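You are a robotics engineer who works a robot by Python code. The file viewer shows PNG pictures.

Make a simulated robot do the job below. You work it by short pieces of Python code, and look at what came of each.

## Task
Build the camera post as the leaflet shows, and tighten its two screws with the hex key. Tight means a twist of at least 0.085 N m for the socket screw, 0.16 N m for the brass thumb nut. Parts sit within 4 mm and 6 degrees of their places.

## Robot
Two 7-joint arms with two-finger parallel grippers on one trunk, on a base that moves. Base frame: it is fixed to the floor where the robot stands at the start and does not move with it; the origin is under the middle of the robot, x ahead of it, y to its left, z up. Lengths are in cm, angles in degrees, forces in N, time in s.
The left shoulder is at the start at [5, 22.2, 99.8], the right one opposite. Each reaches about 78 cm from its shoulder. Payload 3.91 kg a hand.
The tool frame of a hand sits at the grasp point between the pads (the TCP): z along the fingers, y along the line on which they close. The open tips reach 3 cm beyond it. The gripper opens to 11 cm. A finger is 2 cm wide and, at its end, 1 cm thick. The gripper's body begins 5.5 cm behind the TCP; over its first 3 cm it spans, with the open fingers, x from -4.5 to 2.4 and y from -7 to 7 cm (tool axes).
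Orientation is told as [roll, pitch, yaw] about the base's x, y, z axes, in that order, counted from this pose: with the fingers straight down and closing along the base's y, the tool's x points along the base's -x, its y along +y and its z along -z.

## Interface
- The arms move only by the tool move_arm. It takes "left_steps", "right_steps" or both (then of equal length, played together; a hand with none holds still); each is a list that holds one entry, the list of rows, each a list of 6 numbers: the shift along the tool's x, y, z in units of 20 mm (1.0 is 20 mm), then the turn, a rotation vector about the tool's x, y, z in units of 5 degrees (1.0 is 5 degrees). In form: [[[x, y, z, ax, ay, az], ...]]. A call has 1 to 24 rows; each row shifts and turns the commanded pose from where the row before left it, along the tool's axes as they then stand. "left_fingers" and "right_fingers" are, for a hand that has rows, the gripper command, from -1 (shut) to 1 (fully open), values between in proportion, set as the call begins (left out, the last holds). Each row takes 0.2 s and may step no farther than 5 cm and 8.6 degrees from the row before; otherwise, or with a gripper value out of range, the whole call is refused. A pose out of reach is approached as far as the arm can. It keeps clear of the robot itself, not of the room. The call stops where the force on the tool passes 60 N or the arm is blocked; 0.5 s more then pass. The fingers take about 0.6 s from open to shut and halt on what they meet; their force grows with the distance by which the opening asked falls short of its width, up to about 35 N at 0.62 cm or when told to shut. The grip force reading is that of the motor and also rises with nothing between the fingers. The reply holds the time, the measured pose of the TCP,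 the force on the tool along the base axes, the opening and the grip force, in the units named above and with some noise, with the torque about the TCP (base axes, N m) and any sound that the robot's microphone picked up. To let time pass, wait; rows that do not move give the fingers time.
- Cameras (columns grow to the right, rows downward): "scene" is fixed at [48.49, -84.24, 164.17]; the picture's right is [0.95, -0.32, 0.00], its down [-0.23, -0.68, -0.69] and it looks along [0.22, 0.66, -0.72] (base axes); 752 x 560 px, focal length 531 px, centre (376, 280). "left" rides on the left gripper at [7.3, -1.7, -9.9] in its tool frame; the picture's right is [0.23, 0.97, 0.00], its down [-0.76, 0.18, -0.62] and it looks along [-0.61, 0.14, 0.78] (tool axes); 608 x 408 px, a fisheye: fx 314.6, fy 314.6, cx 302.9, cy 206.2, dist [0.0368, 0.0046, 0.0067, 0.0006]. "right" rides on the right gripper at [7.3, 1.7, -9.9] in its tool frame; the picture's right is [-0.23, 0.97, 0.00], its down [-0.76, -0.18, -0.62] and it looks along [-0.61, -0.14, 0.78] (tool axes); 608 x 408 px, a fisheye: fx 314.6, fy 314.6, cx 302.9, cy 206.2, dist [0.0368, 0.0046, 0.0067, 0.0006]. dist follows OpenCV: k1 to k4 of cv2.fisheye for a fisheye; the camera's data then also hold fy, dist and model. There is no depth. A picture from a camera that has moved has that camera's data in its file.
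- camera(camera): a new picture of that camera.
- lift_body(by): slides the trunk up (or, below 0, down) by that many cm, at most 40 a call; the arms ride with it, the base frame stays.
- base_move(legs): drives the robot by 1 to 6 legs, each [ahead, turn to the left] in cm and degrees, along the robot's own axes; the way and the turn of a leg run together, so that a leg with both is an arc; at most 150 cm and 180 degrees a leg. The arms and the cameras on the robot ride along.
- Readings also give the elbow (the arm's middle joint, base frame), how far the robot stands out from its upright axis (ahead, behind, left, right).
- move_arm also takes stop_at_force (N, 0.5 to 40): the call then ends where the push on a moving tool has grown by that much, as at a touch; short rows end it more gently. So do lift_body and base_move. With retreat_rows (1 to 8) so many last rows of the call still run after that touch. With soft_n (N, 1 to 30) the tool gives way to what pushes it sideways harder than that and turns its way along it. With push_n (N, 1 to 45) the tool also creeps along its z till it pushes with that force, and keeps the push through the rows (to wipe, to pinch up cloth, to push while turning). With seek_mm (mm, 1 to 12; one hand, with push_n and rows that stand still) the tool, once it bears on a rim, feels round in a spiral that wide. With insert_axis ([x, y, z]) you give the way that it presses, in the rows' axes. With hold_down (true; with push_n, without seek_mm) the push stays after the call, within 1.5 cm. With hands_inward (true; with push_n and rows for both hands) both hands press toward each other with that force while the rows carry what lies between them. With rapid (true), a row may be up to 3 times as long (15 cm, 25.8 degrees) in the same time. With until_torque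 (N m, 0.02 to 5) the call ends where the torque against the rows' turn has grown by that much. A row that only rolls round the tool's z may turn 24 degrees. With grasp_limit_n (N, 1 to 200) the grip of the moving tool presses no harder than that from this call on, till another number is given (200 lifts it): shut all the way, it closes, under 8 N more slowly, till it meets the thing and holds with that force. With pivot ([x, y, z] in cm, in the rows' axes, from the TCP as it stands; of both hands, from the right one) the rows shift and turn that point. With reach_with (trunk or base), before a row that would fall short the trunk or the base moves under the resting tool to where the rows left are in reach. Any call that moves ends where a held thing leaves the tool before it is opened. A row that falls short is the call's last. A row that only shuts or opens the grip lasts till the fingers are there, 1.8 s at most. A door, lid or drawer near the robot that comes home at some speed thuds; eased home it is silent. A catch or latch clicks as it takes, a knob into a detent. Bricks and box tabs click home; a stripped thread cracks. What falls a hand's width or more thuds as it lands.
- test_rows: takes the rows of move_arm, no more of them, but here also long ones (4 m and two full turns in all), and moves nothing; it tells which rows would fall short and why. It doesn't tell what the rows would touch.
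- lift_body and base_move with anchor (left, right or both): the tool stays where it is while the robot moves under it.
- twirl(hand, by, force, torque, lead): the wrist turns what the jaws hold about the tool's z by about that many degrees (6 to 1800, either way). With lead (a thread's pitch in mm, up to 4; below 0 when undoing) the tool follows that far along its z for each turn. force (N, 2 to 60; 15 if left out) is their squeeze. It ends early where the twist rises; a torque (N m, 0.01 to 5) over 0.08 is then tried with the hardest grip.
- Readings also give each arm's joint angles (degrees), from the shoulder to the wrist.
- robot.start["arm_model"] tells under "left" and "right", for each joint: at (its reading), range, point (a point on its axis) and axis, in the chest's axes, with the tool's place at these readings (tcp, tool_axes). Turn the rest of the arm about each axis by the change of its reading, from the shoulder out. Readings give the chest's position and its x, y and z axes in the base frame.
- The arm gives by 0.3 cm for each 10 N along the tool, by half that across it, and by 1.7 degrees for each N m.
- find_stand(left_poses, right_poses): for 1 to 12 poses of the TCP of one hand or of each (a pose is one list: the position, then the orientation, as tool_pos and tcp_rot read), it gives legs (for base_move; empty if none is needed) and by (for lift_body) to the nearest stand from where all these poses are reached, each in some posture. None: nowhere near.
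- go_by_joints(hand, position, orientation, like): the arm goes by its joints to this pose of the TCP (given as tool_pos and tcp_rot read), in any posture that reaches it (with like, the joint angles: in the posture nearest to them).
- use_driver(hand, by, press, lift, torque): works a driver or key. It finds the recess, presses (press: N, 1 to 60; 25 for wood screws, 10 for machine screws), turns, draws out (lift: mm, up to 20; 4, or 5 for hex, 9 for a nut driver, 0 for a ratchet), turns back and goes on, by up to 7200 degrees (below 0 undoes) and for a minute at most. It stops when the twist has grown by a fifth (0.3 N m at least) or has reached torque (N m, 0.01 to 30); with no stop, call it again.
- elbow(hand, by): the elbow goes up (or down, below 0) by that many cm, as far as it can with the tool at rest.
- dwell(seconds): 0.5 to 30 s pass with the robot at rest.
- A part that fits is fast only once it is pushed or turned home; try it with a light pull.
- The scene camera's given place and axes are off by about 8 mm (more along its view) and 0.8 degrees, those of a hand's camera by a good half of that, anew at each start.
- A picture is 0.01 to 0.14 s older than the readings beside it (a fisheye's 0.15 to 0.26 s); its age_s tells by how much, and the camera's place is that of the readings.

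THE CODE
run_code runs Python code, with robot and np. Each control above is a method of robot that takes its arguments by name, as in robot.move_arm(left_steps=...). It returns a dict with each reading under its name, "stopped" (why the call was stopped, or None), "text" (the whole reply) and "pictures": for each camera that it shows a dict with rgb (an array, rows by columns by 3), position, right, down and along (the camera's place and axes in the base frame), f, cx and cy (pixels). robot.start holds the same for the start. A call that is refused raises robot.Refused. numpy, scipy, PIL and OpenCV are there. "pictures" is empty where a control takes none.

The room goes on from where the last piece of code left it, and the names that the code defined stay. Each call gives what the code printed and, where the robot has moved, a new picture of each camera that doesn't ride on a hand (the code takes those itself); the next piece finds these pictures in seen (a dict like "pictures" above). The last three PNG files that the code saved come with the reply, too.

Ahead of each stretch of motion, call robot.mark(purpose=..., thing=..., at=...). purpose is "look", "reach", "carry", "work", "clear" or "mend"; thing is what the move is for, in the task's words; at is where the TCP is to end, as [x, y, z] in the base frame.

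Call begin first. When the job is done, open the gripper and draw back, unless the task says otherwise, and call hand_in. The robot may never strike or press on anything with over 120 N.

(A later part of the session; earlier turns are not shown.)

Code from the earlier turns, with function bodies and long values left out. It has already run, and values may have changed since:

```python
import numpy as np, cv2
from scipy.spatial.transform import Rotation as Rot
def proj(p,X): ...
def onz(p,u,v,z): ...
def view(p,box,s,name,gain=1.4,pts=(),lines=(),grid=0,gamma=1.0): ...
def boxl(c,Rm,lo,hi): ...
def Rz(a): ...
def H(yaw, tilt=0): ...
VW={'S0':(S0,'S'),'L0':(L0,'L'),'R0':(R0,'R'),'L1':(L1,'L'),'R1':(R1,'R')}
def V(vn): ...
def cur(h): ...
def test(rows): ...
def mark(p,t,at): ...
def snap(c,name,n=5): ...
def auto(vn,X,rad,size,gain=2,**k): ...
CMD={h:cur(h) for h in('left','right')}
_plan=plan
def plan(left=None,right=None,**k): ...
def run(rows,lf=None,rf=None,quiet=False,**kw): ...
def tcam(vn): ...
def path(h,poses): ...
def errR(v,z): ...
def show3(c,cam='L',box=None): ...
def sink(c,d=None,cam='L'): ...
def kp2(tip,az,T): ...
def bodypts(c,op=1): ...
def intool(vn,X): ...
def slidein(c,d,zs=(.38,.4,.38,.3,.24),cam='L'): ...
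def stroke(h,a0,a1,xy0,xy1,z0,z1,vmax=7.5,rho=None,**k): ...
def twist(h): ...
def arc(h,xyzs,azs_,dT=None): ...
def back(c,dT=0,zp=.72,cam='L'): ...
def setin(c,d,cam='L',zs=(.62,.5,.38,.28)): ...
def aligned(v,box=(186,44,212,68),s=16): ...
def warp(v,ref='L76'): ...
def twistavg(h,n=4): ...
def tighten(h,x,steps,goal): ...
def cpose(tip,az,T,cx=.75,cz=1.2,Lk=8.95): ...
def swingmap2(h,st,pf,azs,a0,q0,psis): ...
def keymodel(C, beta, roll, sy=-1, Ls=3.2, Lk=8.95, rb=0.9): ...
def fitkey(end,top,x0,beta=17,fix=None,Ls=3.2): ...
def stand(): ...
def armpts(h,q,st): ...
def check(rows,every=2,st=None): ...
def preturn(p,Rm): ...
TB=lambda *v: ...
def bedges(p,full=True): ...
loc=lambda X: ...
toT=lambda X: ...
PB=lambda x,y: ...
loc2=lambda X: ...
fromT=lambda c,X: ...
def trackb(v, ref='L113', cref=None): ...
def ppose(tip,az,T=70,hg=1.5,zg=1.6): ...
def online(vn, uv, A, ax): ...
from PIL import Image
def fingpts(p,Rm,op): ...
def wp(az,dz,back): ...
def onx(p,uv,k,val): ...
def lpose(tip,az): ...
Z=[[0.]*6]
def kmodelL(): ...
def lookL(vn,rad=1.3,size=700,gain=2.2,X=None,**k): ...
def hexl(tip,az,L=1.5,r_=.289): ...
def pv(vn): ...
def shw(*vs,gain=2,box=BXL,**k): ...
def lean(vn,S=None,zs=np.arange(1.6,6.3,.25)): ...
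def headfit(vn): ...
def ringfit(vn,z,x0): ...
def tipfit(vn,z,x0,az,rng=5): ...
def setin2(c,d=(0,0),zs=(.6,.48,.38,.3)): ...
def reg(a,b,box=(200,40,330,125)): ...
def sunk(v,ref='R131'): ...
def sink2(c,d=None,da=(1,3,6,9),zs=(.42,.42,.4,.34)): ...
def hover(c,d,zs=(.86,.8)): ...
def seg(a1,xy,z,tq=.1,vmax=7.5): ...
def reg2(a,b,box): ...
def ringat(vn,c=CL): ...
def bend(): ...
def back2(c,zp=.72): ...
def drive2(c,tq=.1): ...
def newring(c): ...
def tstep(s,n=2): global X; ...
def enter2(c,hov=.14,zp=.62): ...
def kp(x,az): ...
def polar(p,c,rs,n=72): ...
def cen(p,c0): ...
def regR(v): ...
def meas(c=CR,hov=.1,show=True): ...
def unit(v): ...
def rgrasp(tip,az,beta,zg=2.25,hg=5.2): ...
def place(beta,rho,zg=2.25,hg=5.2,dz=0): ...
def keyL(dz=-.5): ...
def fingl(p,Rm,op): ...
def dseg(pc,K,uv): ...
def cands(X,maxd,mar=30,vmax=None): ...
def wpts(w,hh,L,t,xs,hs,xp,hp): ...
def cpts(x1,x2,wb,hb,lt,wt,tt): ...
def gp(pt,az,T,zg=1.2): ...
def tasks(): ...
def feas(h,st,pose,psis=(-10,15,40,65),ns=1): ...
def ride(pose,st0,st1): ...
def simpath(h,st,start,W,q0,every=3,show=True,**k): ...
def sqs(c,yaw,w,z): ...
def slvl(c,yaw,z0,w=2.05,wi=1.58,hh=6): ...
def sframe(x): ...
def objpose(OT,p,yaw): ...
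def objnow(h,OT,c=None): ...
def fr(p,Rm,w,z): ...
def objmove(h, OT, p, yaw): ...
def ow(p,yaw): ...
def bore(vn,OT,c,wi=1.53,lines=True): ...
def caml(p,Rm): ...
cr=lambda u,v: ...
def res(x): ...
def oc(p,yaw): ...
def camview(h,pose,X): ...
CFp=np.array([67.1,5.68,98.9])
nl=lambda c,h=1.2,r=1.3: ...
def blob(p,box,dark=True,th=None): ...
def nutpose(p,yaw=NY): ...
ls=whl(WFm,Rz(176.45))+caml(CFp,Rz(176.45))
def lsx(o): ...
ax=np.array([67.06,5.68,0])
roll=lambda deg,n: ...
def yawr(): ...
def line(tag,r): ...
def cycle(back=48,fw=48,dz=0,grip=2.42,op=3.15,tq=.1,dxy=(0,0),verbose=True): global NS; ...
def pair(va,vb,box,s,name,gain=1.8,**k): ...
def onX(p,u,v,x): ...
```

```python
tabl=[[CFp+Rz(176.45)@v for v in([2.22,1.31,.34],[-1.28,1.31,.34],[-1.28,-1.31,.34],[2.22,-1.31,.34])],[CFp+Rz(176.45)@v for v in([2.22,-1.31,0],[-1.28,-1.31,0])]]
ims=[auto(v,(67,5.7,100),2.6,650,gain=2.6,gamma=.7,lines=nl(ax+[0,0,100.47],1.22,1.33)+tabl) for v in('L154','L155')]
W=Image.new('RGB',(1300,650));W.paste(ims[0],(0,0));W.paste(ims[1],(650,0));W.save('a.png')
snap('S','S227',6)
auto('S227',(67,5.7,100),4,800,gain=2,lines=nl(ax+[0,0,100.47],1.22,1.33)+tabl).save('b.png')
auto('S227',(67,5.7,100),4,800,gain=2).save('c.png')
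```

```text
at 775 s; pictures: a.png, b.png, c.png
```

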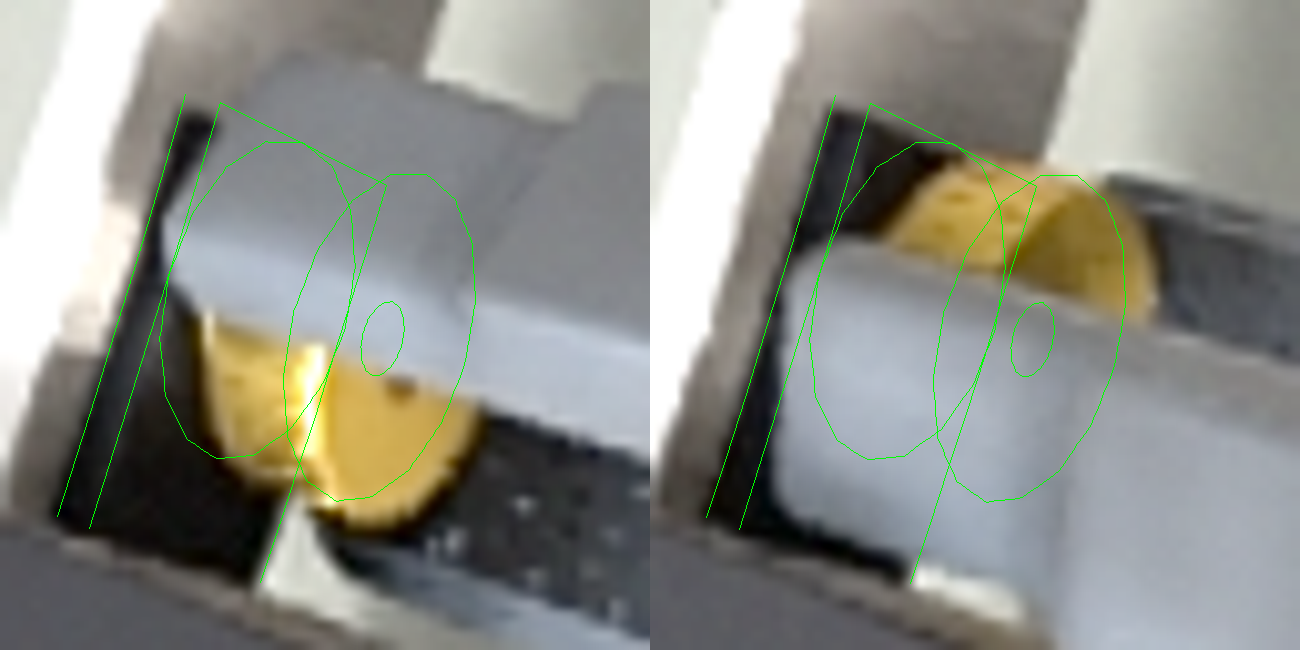

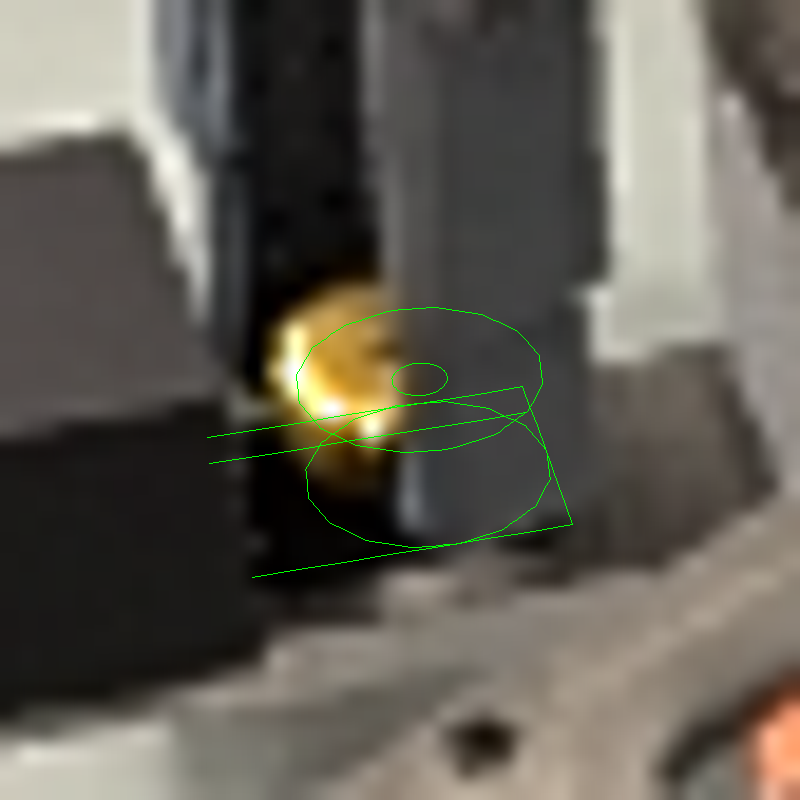

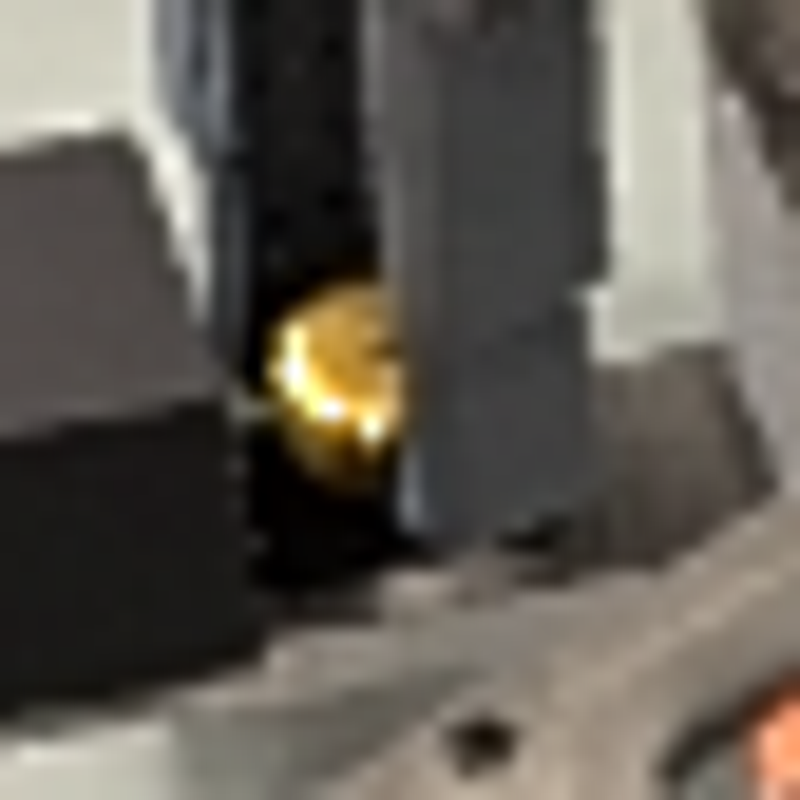

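```python
N0=np.array([69.5,-9.18,85.7])
out=[]
for vn in VW:
    if vn[0]=='S': continue
    try: p=V(vn)
    except Exception: continue
    e=p['position']-N0; d=np.linalg.norm(e); el=np.degrees(np.arcsin(e[2]/d)); uv=proj(p,N0)
    if 20<uv[0]<588 and 20<uv[1]<388 and (-e)@p['along']>0 and d<45:
        a=p['f32'][int(uv[1])-4:int(uv[1])+5,int(uv[0])-4:int(uv[0])+5].reshape(-1,3).mean(0)
        if a[0]>1.6*a[2]+10 and int(vn[1:])<224: out.append((round(el),round(d),vn))
out.sort(); print(out[:20])
sel=[o[2] for o in out[:8]]
W=Image.new('RGB',(1400,700))
for i,v in enumerate(sel): W.paste(auto(v,N0,2.2,350,gain=1.6,gamma=.8,lines=nl((69.5,-9.18,86.27),1.22,1.33)),((i%4)*350,(i//4)*350))
W.save('a.png')
```

```text
[(26, 42, 'R18'), (26, 42, 'R23'), (37, 36, 'L2'), (37, 36, 'L5'), (37, 36, 'L6'), (37, 36, 'L7'), (37, 36, 'L8'), (37, 36, 'L9'), (44, 26, 'L29'), (44, 26, 'L30'), (44, 26, 'L31'), (44, 26, 'L32'), (44, 26, 'L34'), (44, 35, 'L124'), (45, 31, 'R111'), (46, 30, 'L71'), (46, 31, 'R126'), (46, 31, 'R127'), (46, 31, 'R128'), (46, 31, 'R129')]
at 775 s; pictures: a.png
```

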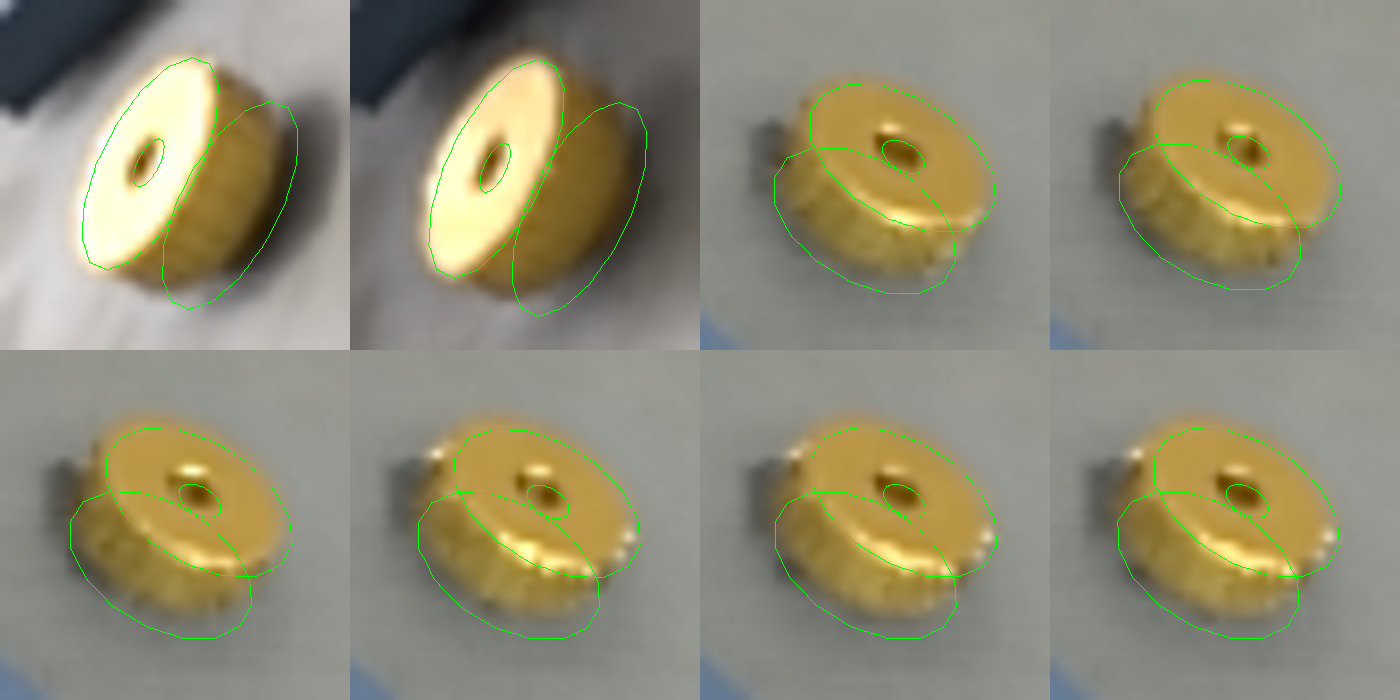

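```python
r=run({'right':Z},rf=2.08,quiet=True); line('g',r)
for k in range(14):
    r=run({'right':roll(2,1)},quiet=True); line('t',r)
    if r['stopped'] or r['right_ft_torque'][2]>=.21: break
```

```text
g 775.7 [67.01, 5.59, 102.78] yaw 199.9 F [0.3, -0.2, 0.2] T [-0.04, -0.04, -0.04] op 2.54 gf 19.3  []
t 776.3 [67.0, 5.62, 102.79] yaw 197.9 F [0.4, 1.2, 0.0] T [-0.02, 0.02, 0.15] op 2.54 gf 19.9  []
t 776.7 [67.01, 5.64, 102.79] yaw 196.2 F [0.0, 0.2, 0.4] T [-0.01, -0.02, 0.18] op 2.54 gf 19.2  []
t 777.2 [67.0, 5.64, 102.83] yaw 194.1 F [-0.4, 1.3, -0.7] T [0.07, 0.04, 0.13] op 2.54 gf 20.0  []
t 777.6 [66.82, 5.59, 102.93] yaw 192.4 F [0.9, 1.3, -2.5] T [0.07, 0.01, 0.21] op 2.53 gf 20.2  []
at 778 s; pictures: scene
```

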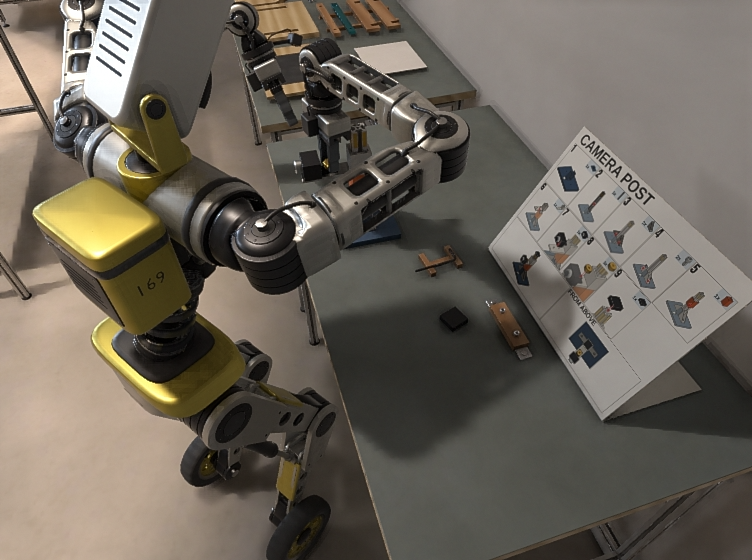

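```python
snap('L','L156',6); snap('R','R235',4); snap('S','S228',6)
def diff(va,vb,box,s,name,gain=1.5):
    a=np.asarray(view(V(va),box,s,None,gain).convert('L'));b=np.asarray(view(V(vb),box,s,None,gain).convert('L'))
    Image.fromarray(np.dstack([a,b,b])).save(name)
diff('L155','L156',(280,0,608,230),3.5,'a.png')
diff('L144','L156',(280,0,608,230),3.5,'b.png')
diff('S227','S228',(280,110,420,260),6,'c.png',1.8)
```

```text
at 778 s; pictures: a.png, b.png, c.png
```

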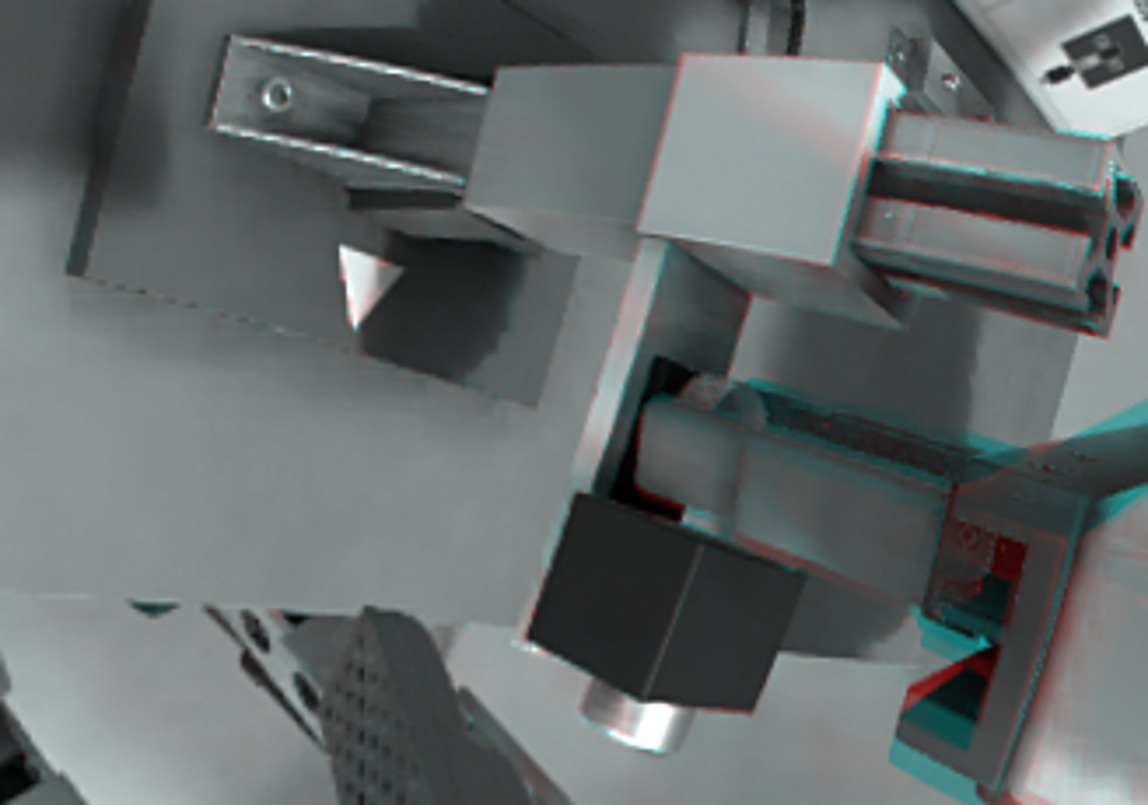

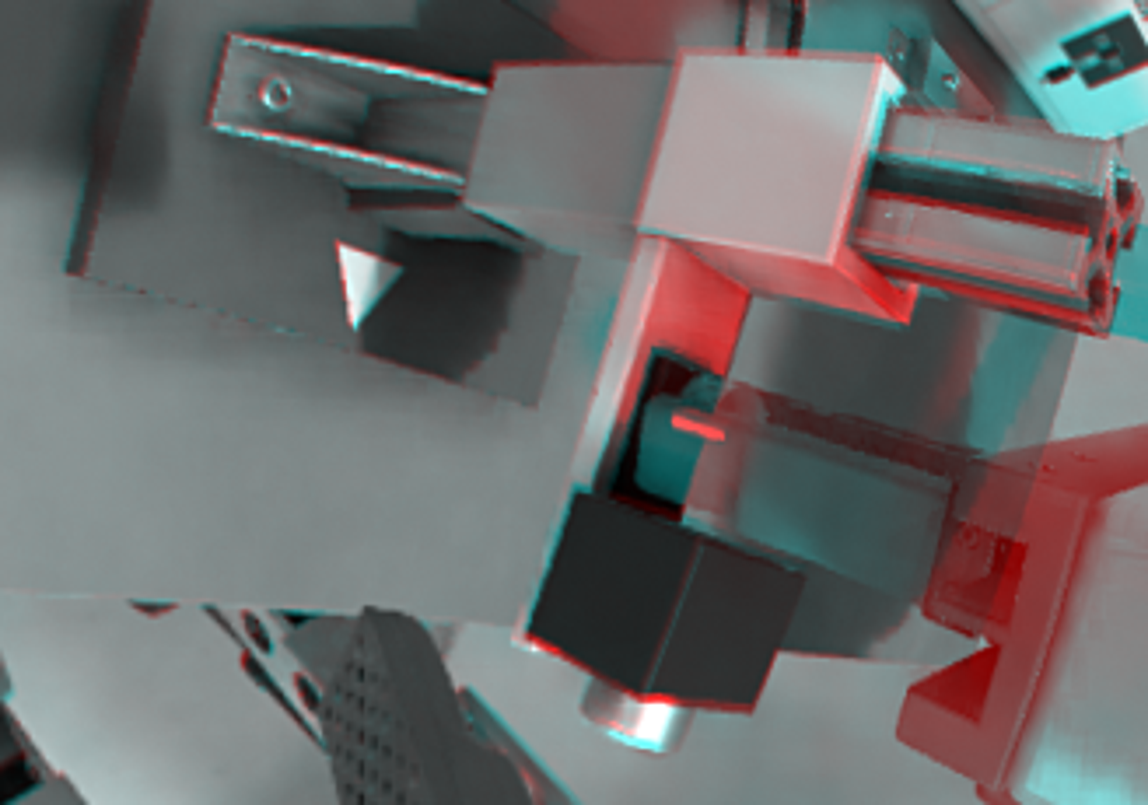

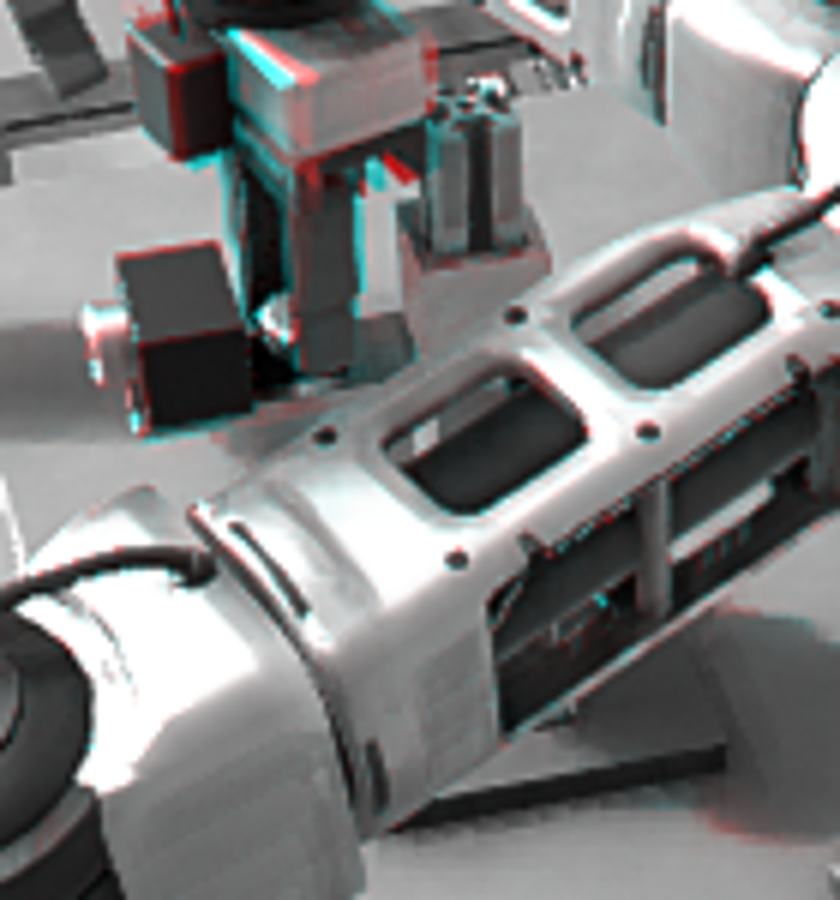

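```python
r=run({'right':Z},rf=1.8,quiet=True); line('g',r)
last=0
for k in range(12):
    r=run({'right':roll(2,1)},quiet=True); line('t',r)
    t=r['right_ft_torque'][2]
    if r['stopped'] or (t+last)/2>=.24 or t>.29: break
    last=t
```

```text
g 778.1 [66.82, 5.62, 102.92] yaw 192.1 F [-0.5, 0.9, -0.3] T [0.02, -0.03, 0.18] op 2.49 gf 34.4  []
t 778.6 [66.78, 5.84, 102.82] yaw 190.4 F [0.1, 1.9, -2.3] T [0.01, 0.03, 0.22] op 2.49 gf 34.4  []
t 779.1 [66.8, 5.8, 102.82] yaw 188.6 F [-0.9, 1.8, -0.1] T [0.0, 0.02, 0.22] op 2.49 gf 34.2  []
t 779.7 [66.9, 5.71, 102.86] yaw 186.1 F [-0.6, 2.5, -1.1] T [0.12, 0.02, 0.21] op 2.49 gf 33.9  []
t 780.1 [66.88, 5.68, 102.85] yaw 184.5 F [0.7, 2.7, 0.4] T [0.04, -0.01, 0.29] op 2.49 gf 33.8  []
at 780 s; pictures: scene
```

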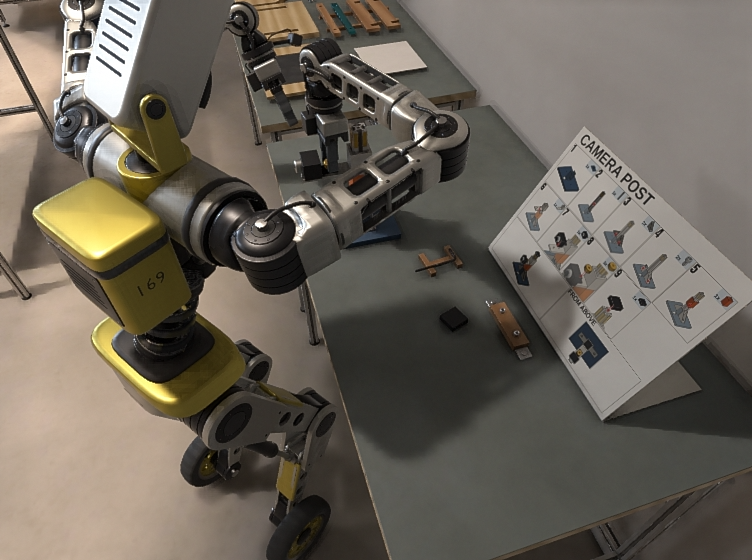

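```python
CAPc=np.array([80.52,-29.08,86.06])
capl=lambda c,yaw,w=1.8,h=1.0: boxl(np.array(c,float),Rz(yaw),(-w,-w,-h),(w,w,0))
ims=[auto('R221',CAPc,3.5,650,gain=3,gamma=.7,lines=capl(CAPc,18.5),say=True),auto('S228',CAPc,3.5,650,gain=3,gamma=.7,lines=capl(CAPc,18.5))]
W=Image.new('RGB',(1300,650));W.paste(ims[0],(0,0));W.paste(ims[1],(650,0));W.save('a.png')
out=[]
for vn in VW:
    if vn[0]=='S': continue
    try: p=V(vn)
    except Exception: continue
    e=p['position']-CAPc; d=np.linalg.norm(e); el=np.degrees(np.arcsin(e[2]/d)); uv=proj(p,CAPc)
    if 20<uv[0]<588 and 20<uv[1]<300 and (-e)@p['along']>0 and d<40: out.append((round(el),round(d),vn))
out.sort(); print(out)
```

```text
R221 (403, -23) 7.386
[(27, 21, 'R36'), (27, 21, 'R37'), (27, 21, 'R38'), (33, 18, 'R205'), (33, 23, 'R35'), (37, 19, 'R204'), (42, 20, 'R206'), (45, 21, 'L21'), (45, 21, 'L22'), (47, 21, 'R22'), (47, 22, 'R21'), (49, 27, 'L20'), (50, 24, 'R18'), (50, 26, 'R10'), (51, 23, 'R23'), (65, 26, 'R220'), (65, 26, 'R221'), (79, 24, 'L104')]
at 780 s; pictures: a.png
```

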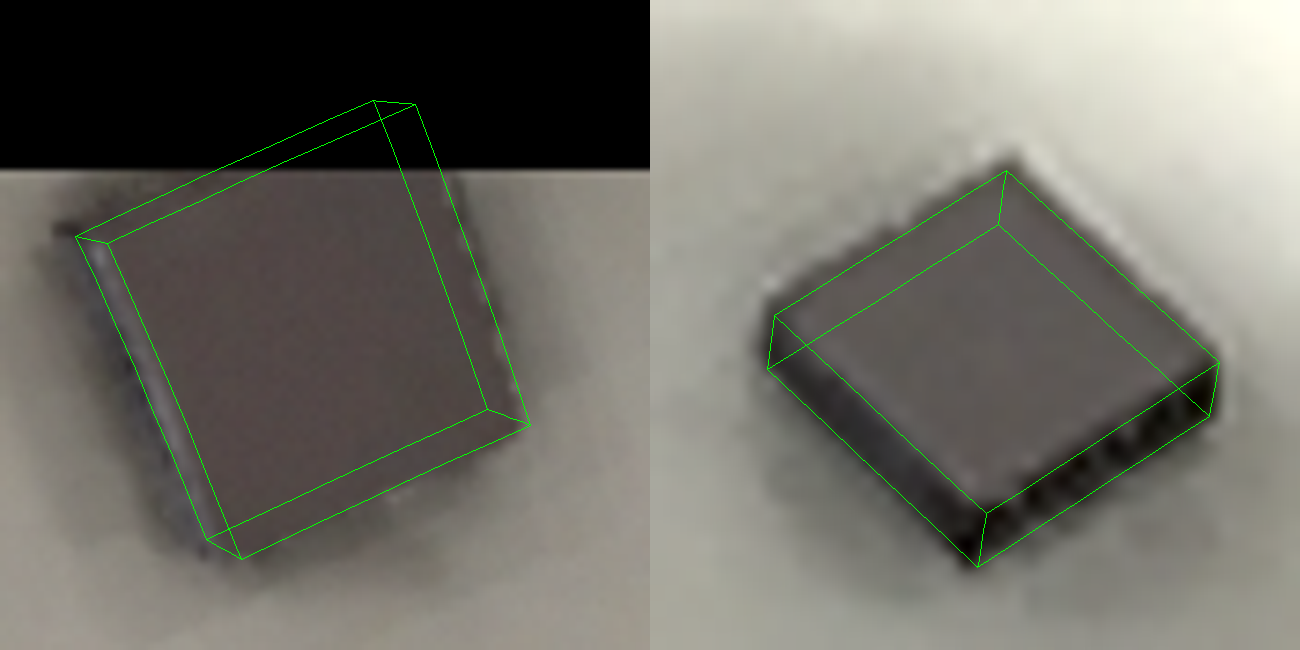

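```python
W=Image.new('RGB',(1350,900))
for i,v in enumerate(['R36','R205','R204','R206','L21','L104']): W.paste(auto(v,CAPc-[0,0,.5],3.3,450,gain=3,gamma=.7,lines=capl(CAPc,18.5) if i%2 else ()),((i%3)*450,(i//3)*450))
W.save('a.png')
CMD['right']=cur('right'); p0,R0=CMD['right']
CY=198.5
s1=(p0,R0)
rowsB=_plan(right=[(p0+[0,0,3.6],R0),(np.array([67.4,1.0,107.0]),H(185,0)),(np.array([70.5,-9,105.0]),H(190,0)),(np.array([79.5,-26.5,95.0]),H(CY,0)),(np.array([80.52,-29.08,91.2]),H(CY,0))],start={'right':s1},vs=4.0)
rows={'right':rowsB['right']}
r=test(rows); check(rows,1)
```

```text
{'right': 13} every row is in reach
0 r [ 67.   6. 105.] elb [ 76. -22. 127.] post 2 e0.0 arms 5
1 r [ 67.   3. 107.] elb [ 76. -24. 128.] post 2 e0.0 arms 7
2 r [ 68.  -1. 107.] elb [ 77. -28. 127.] post 3 e0.0 arms 11
3 r [ 69.  -4. 106.] elb [ 78. -32. 126.] post 3 e0.0 arms 14
4 r [ 70.  -8. 105.] elb [ 78. -36. 124.] post 5 e0.0 arms 18
5 r [ 71. -11. 104.] elb [ 78. -40. 122.] post 7 e0.0 arms 22
6 r [ 73. -15. 103.] elb [ 77. -43. 120.] post 9 e0.0 arms 25
7 r [ 75. -18. 101.] elb [ 75. -46. 117.] post 12 e0.0 arms 29
8 r [ 77. -21. 100.] elb [ 73. -49. 115.] post 15 e0.0 arms 32
9 r [ 78. -24.  98.] elb [ 71. -52. 114.] post 18 e0.0 arms 32
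10 r [ 79. -26.  95.] elb [ 69. -53. 114.] post 21 e0.0 arms 32
11 r [ 80. -28.  93.] elb [ 68. -54. 114.] post 23 e0.0 arms 32
12 r [ 81. -29.  91.] elb [ 68. -55. 114.] post 24 e0.0 arms 32
{'right': array([ 45.,  93., -54., 126., -94.,  82.,  49.])}
at 780 s; pictures: scene, a.png
```

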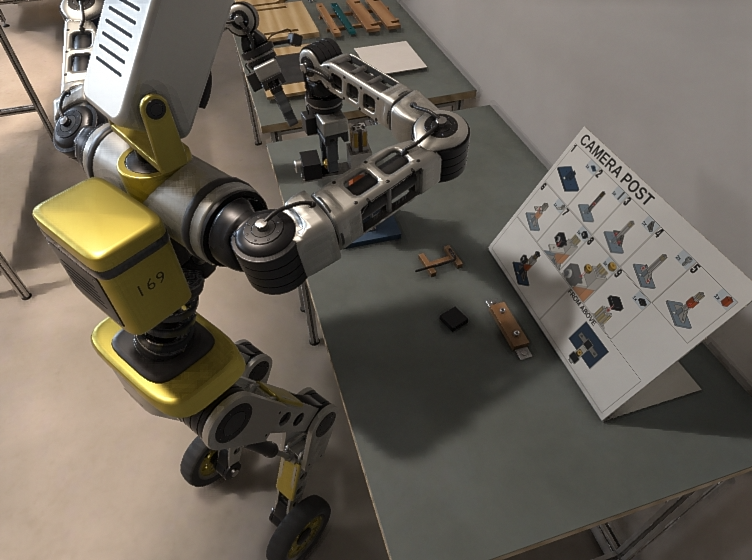

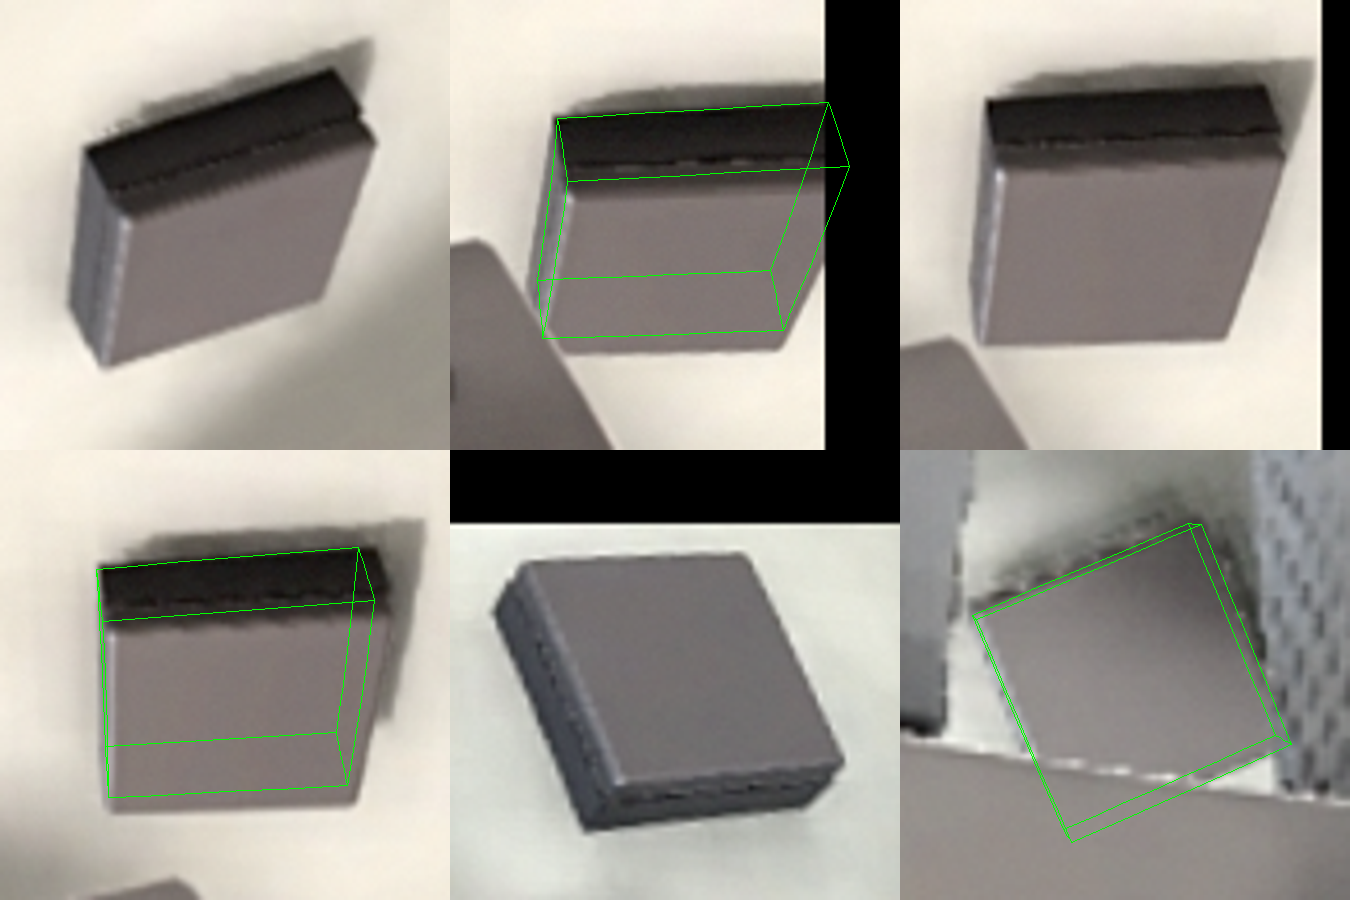

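```python
CY=197.3
mark('clear','brass thumb nut',p0+[0,0,3.8])
r=run({'right':Z+path('right',[(p0+[0,0,1.6],R0),(p0+[0,-0.1,3.8],R0)])['right']},rf=4.6)
snap('L','L157',6); snap('R','R236',4)
rows=plan(right=[(np.array([67.4,0.5,107.0]),H(185,0)),(np.array([70.5,-9,105.0]),H(190,0)),(np.array([79.5,-26.5,95.0]),H(CY,0)),(np.array([80.52,-29.08,91.2]),H(CY,0))],vs=4.0)
r=test(rows); assert 'every row is in reach' in r['text']
mark('reach','cap',(80.5,-29.1,88.3))
r=run(rows,rf=5.6)
snap('R','R237',6); snap('L','L158',6)
CAPc=np.array([80.52,-29.08,86.25])
view(V('R237'),(0,0,608,408),1.6,'a.png',1.5)
auto('R237',CAPc-[0,0,.5],3.6,900,gain=3,gamma=.7,lines=capl(CAPc,17.3,1.82,1.2),say=True).save('b.png')
auto('L158',(66.5,5.7,100),8,900,gain=1.8,lines=ls).save('c.png')
```

```text
t 781.3 stopped: None
  right [66.91, 5.53, 106.57] [-0.3, -0.2, -176.1] F [0.4, 0.2, -0.5] T [0.01, 0.02, -0.02] op 4.59 gf 0.0 
    q [102.3, 17.3, -81.7, 98.9, -76.3, 99.4, 112.6] elb [77.72, -20.59, 120.12]
  err right [ 0.03 -0.05 -0.08] [ 0.01 -0.1  -0.6 ]
{'right': 12} every row is in reach
t 784.2 stopped: None
  right [80.52, -29.17, 91.49] [0.3, 0.3, -163.4] F [-1.0, -0.2, 0.3] T [0.03, 0.02, 0.0] op 5.56 gf 0.1 
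    q [77.4, 92.0, -84.8, 126.2, -94.4, 83.9, 50.7] elb [67.43, -54.67, 113.64]
  err right [ 0.   -0.09  0.29] [-0.2  -0.37 -0.7 ]
R237 (227, 65) 6.716
at 784 s; pictures: scene, a.png, b.png, c.png
```

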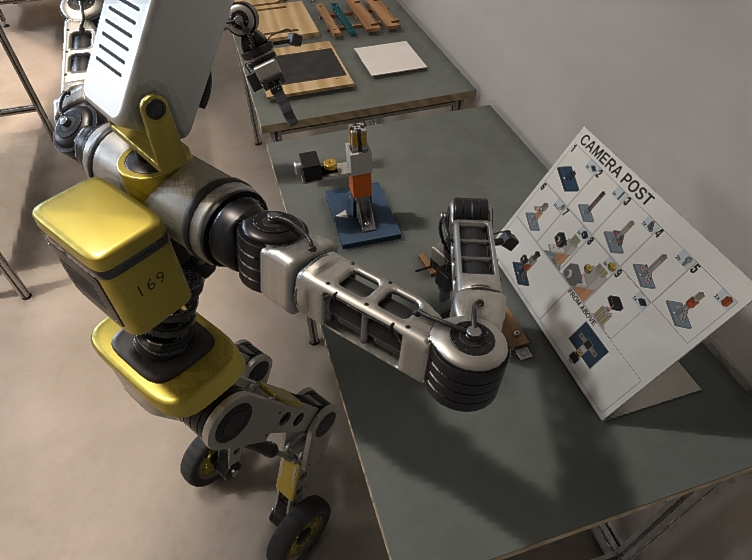

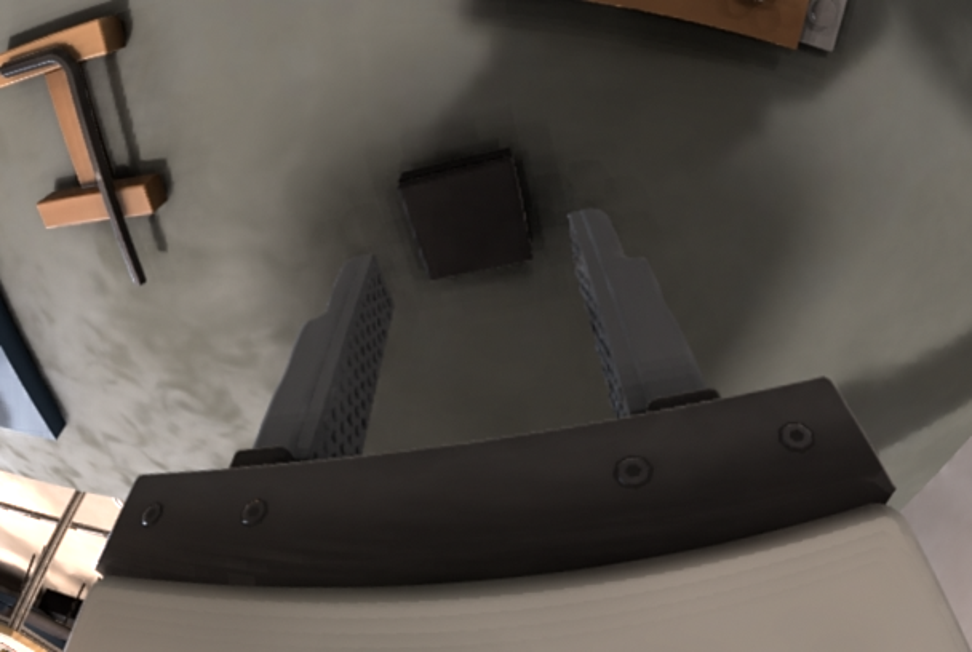

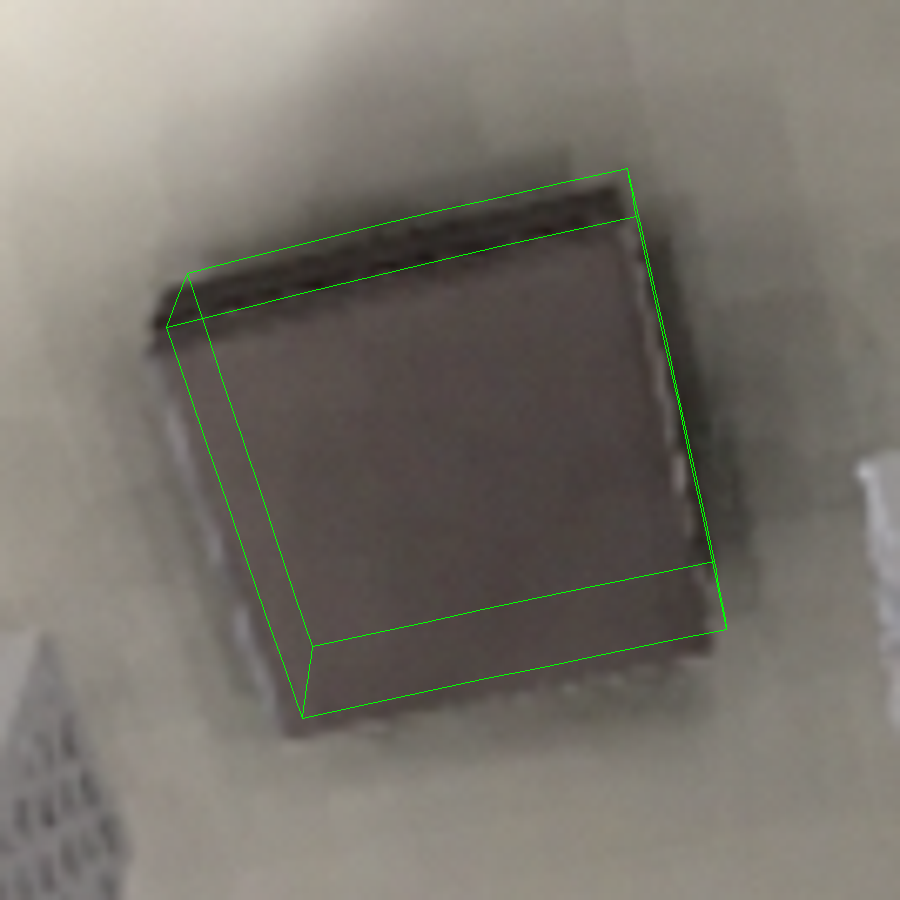

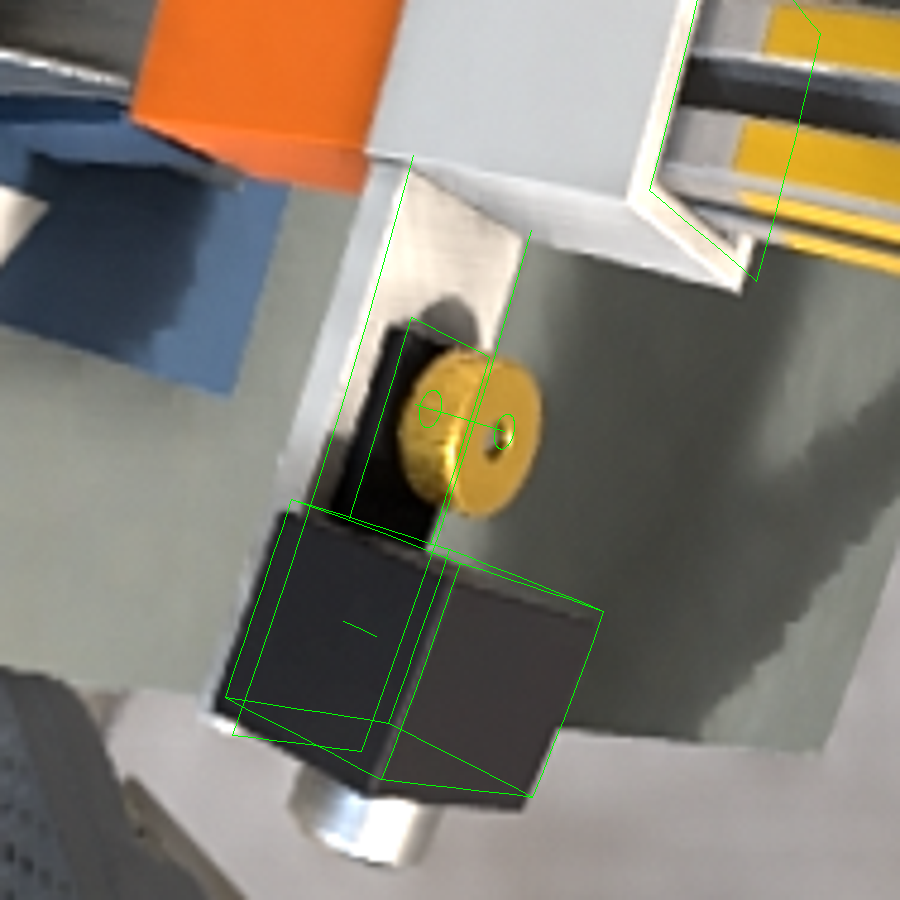

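```python
pR=V('R237')
cs=[(227+u/6.716-.5,65+v/6.716-.5) for u,v in[(146,349),(622,235),(712,652),(287,740)]]
for z in(86.1,86.3):
    P=np.array([onz(pR,*c,z) for c in cs]); e=np.roll(P,-1,0)-P
    print(z,P.mean(0),np.linalg.norm(e,axis=1),np.degrees(np.arctan2(e[:,1],e[:,0]))%90,intool('R237',P.mean(0)))
```

```text
86.1 [ 80.25 -28.96  86.1 ] [3.75 3.74 3.7  3.73] [17.35 16.88 17.19 17.63] [ 0.06 -0.32  5.36]
86.3 [ 80.35 -28.96  86.3 ] [3.7  3.69 3.66 3.68] [17.35 16.88 17.19 17.63] [ 0.16 -0.29  5.16]
at 784 s; pictures: none, as the robot has not moved
```

```python
c0=CMD['right']; Rm=cur('right')[1]
d=Rm@np.array([0.12,-0.28,0]); Rg=Rot.from_rotvec([0.2,0.35,0.65],degrees=True).as_matrix()@c0[1]
rows=path('right',[(c0[0]+d*.8+[0,0,-1.3],Rg),(c0[0]+d+[0,0,-2.6],Rg),(c0[0]+d+[0,0,-3.15],Rg)])
r=run(rows,rf=5.0)
snap('R','R238',4)
auto('R238',CAPc-[0,0,.5],3.6,900,gain=3,gamma=.7,lines=capl((80.33,-28.96,86.27),17.3,1.84,1.2),say=True).save('b.png')
print(intool('R238',(80.33,-28.96,86.27)))
```

```text
t 785.2 stopped: None
  right [80.21, -29.09, 88.21] [0.2, -0.1, -162.9] F [-0.9, 0.5, -0.3] T [0.02, 0.0, 0.02] op 4.97 gf 0.0 
    q [73.5, 90.6, -87.7, 124.9, -97.9, 78.5, 50.9] elb [68.0, -54.38, 113.43]
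  err right [-0.35 -0.31  0.16] [-0.42 -0.31 -0.85]
R238 (215, 82) 5.556
[ 0.07 -0.17  1.9 ]
at 785 s; pictures: scene, b.png
```

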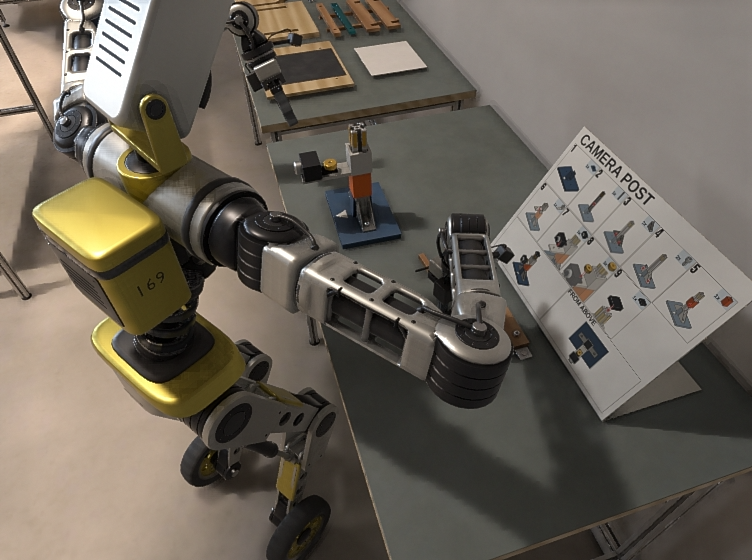

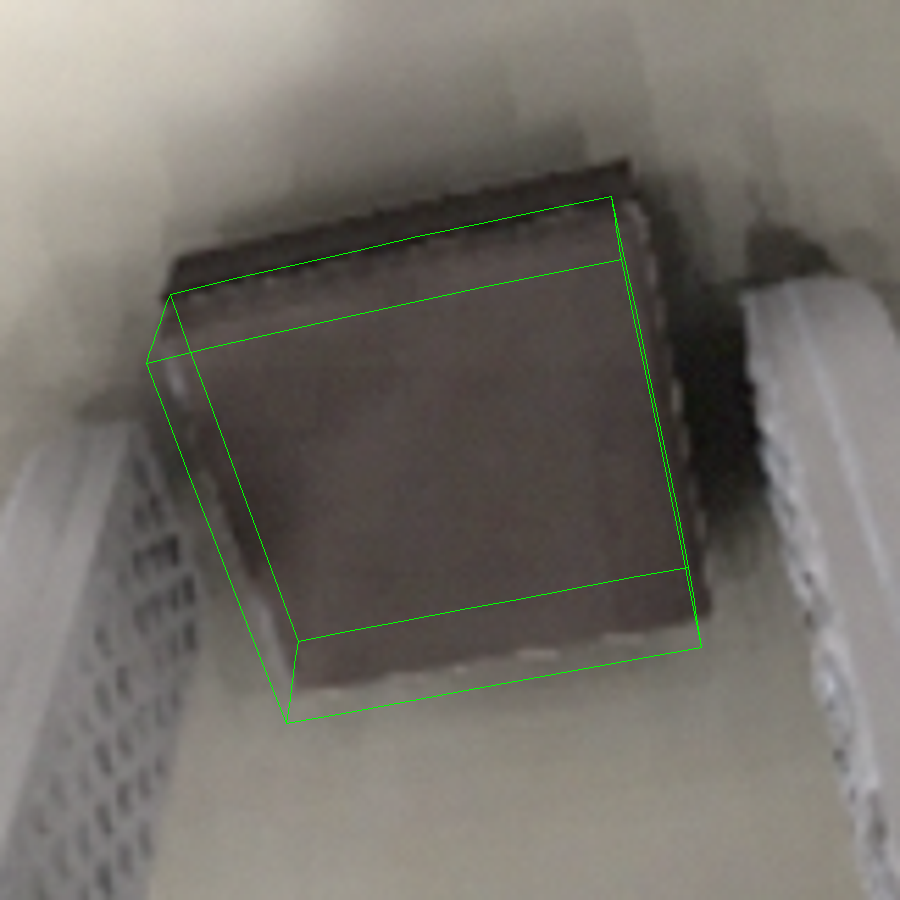

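```python
r=run({'right':Z},rf=0,grasp_limit_n=20)
snap('R','R239',8)
tc=tcam('R239')
view(tc,(220,90,380,230),6,'b.png',3,grid=10,gamma=.7)
```

```text
t 786.3 stopped: None
  right [80.21, -29.09, 88.19] [0.2, -0.1, -162.9] F [0.1, -0.5, -0.2] T [-0.02, 0.0, -0.02] op 3.71 gf 17.0 
    q [73.5, 90.6, -87.7, 124.9, -97.9, 78.5, 50.9] elb [68.0, -54.38, 113.43]
  err right [-0.35 -0.31  0.14] [-0.42 -0.31 -0.85]
at 786 s; pictures: scene, b.png
```

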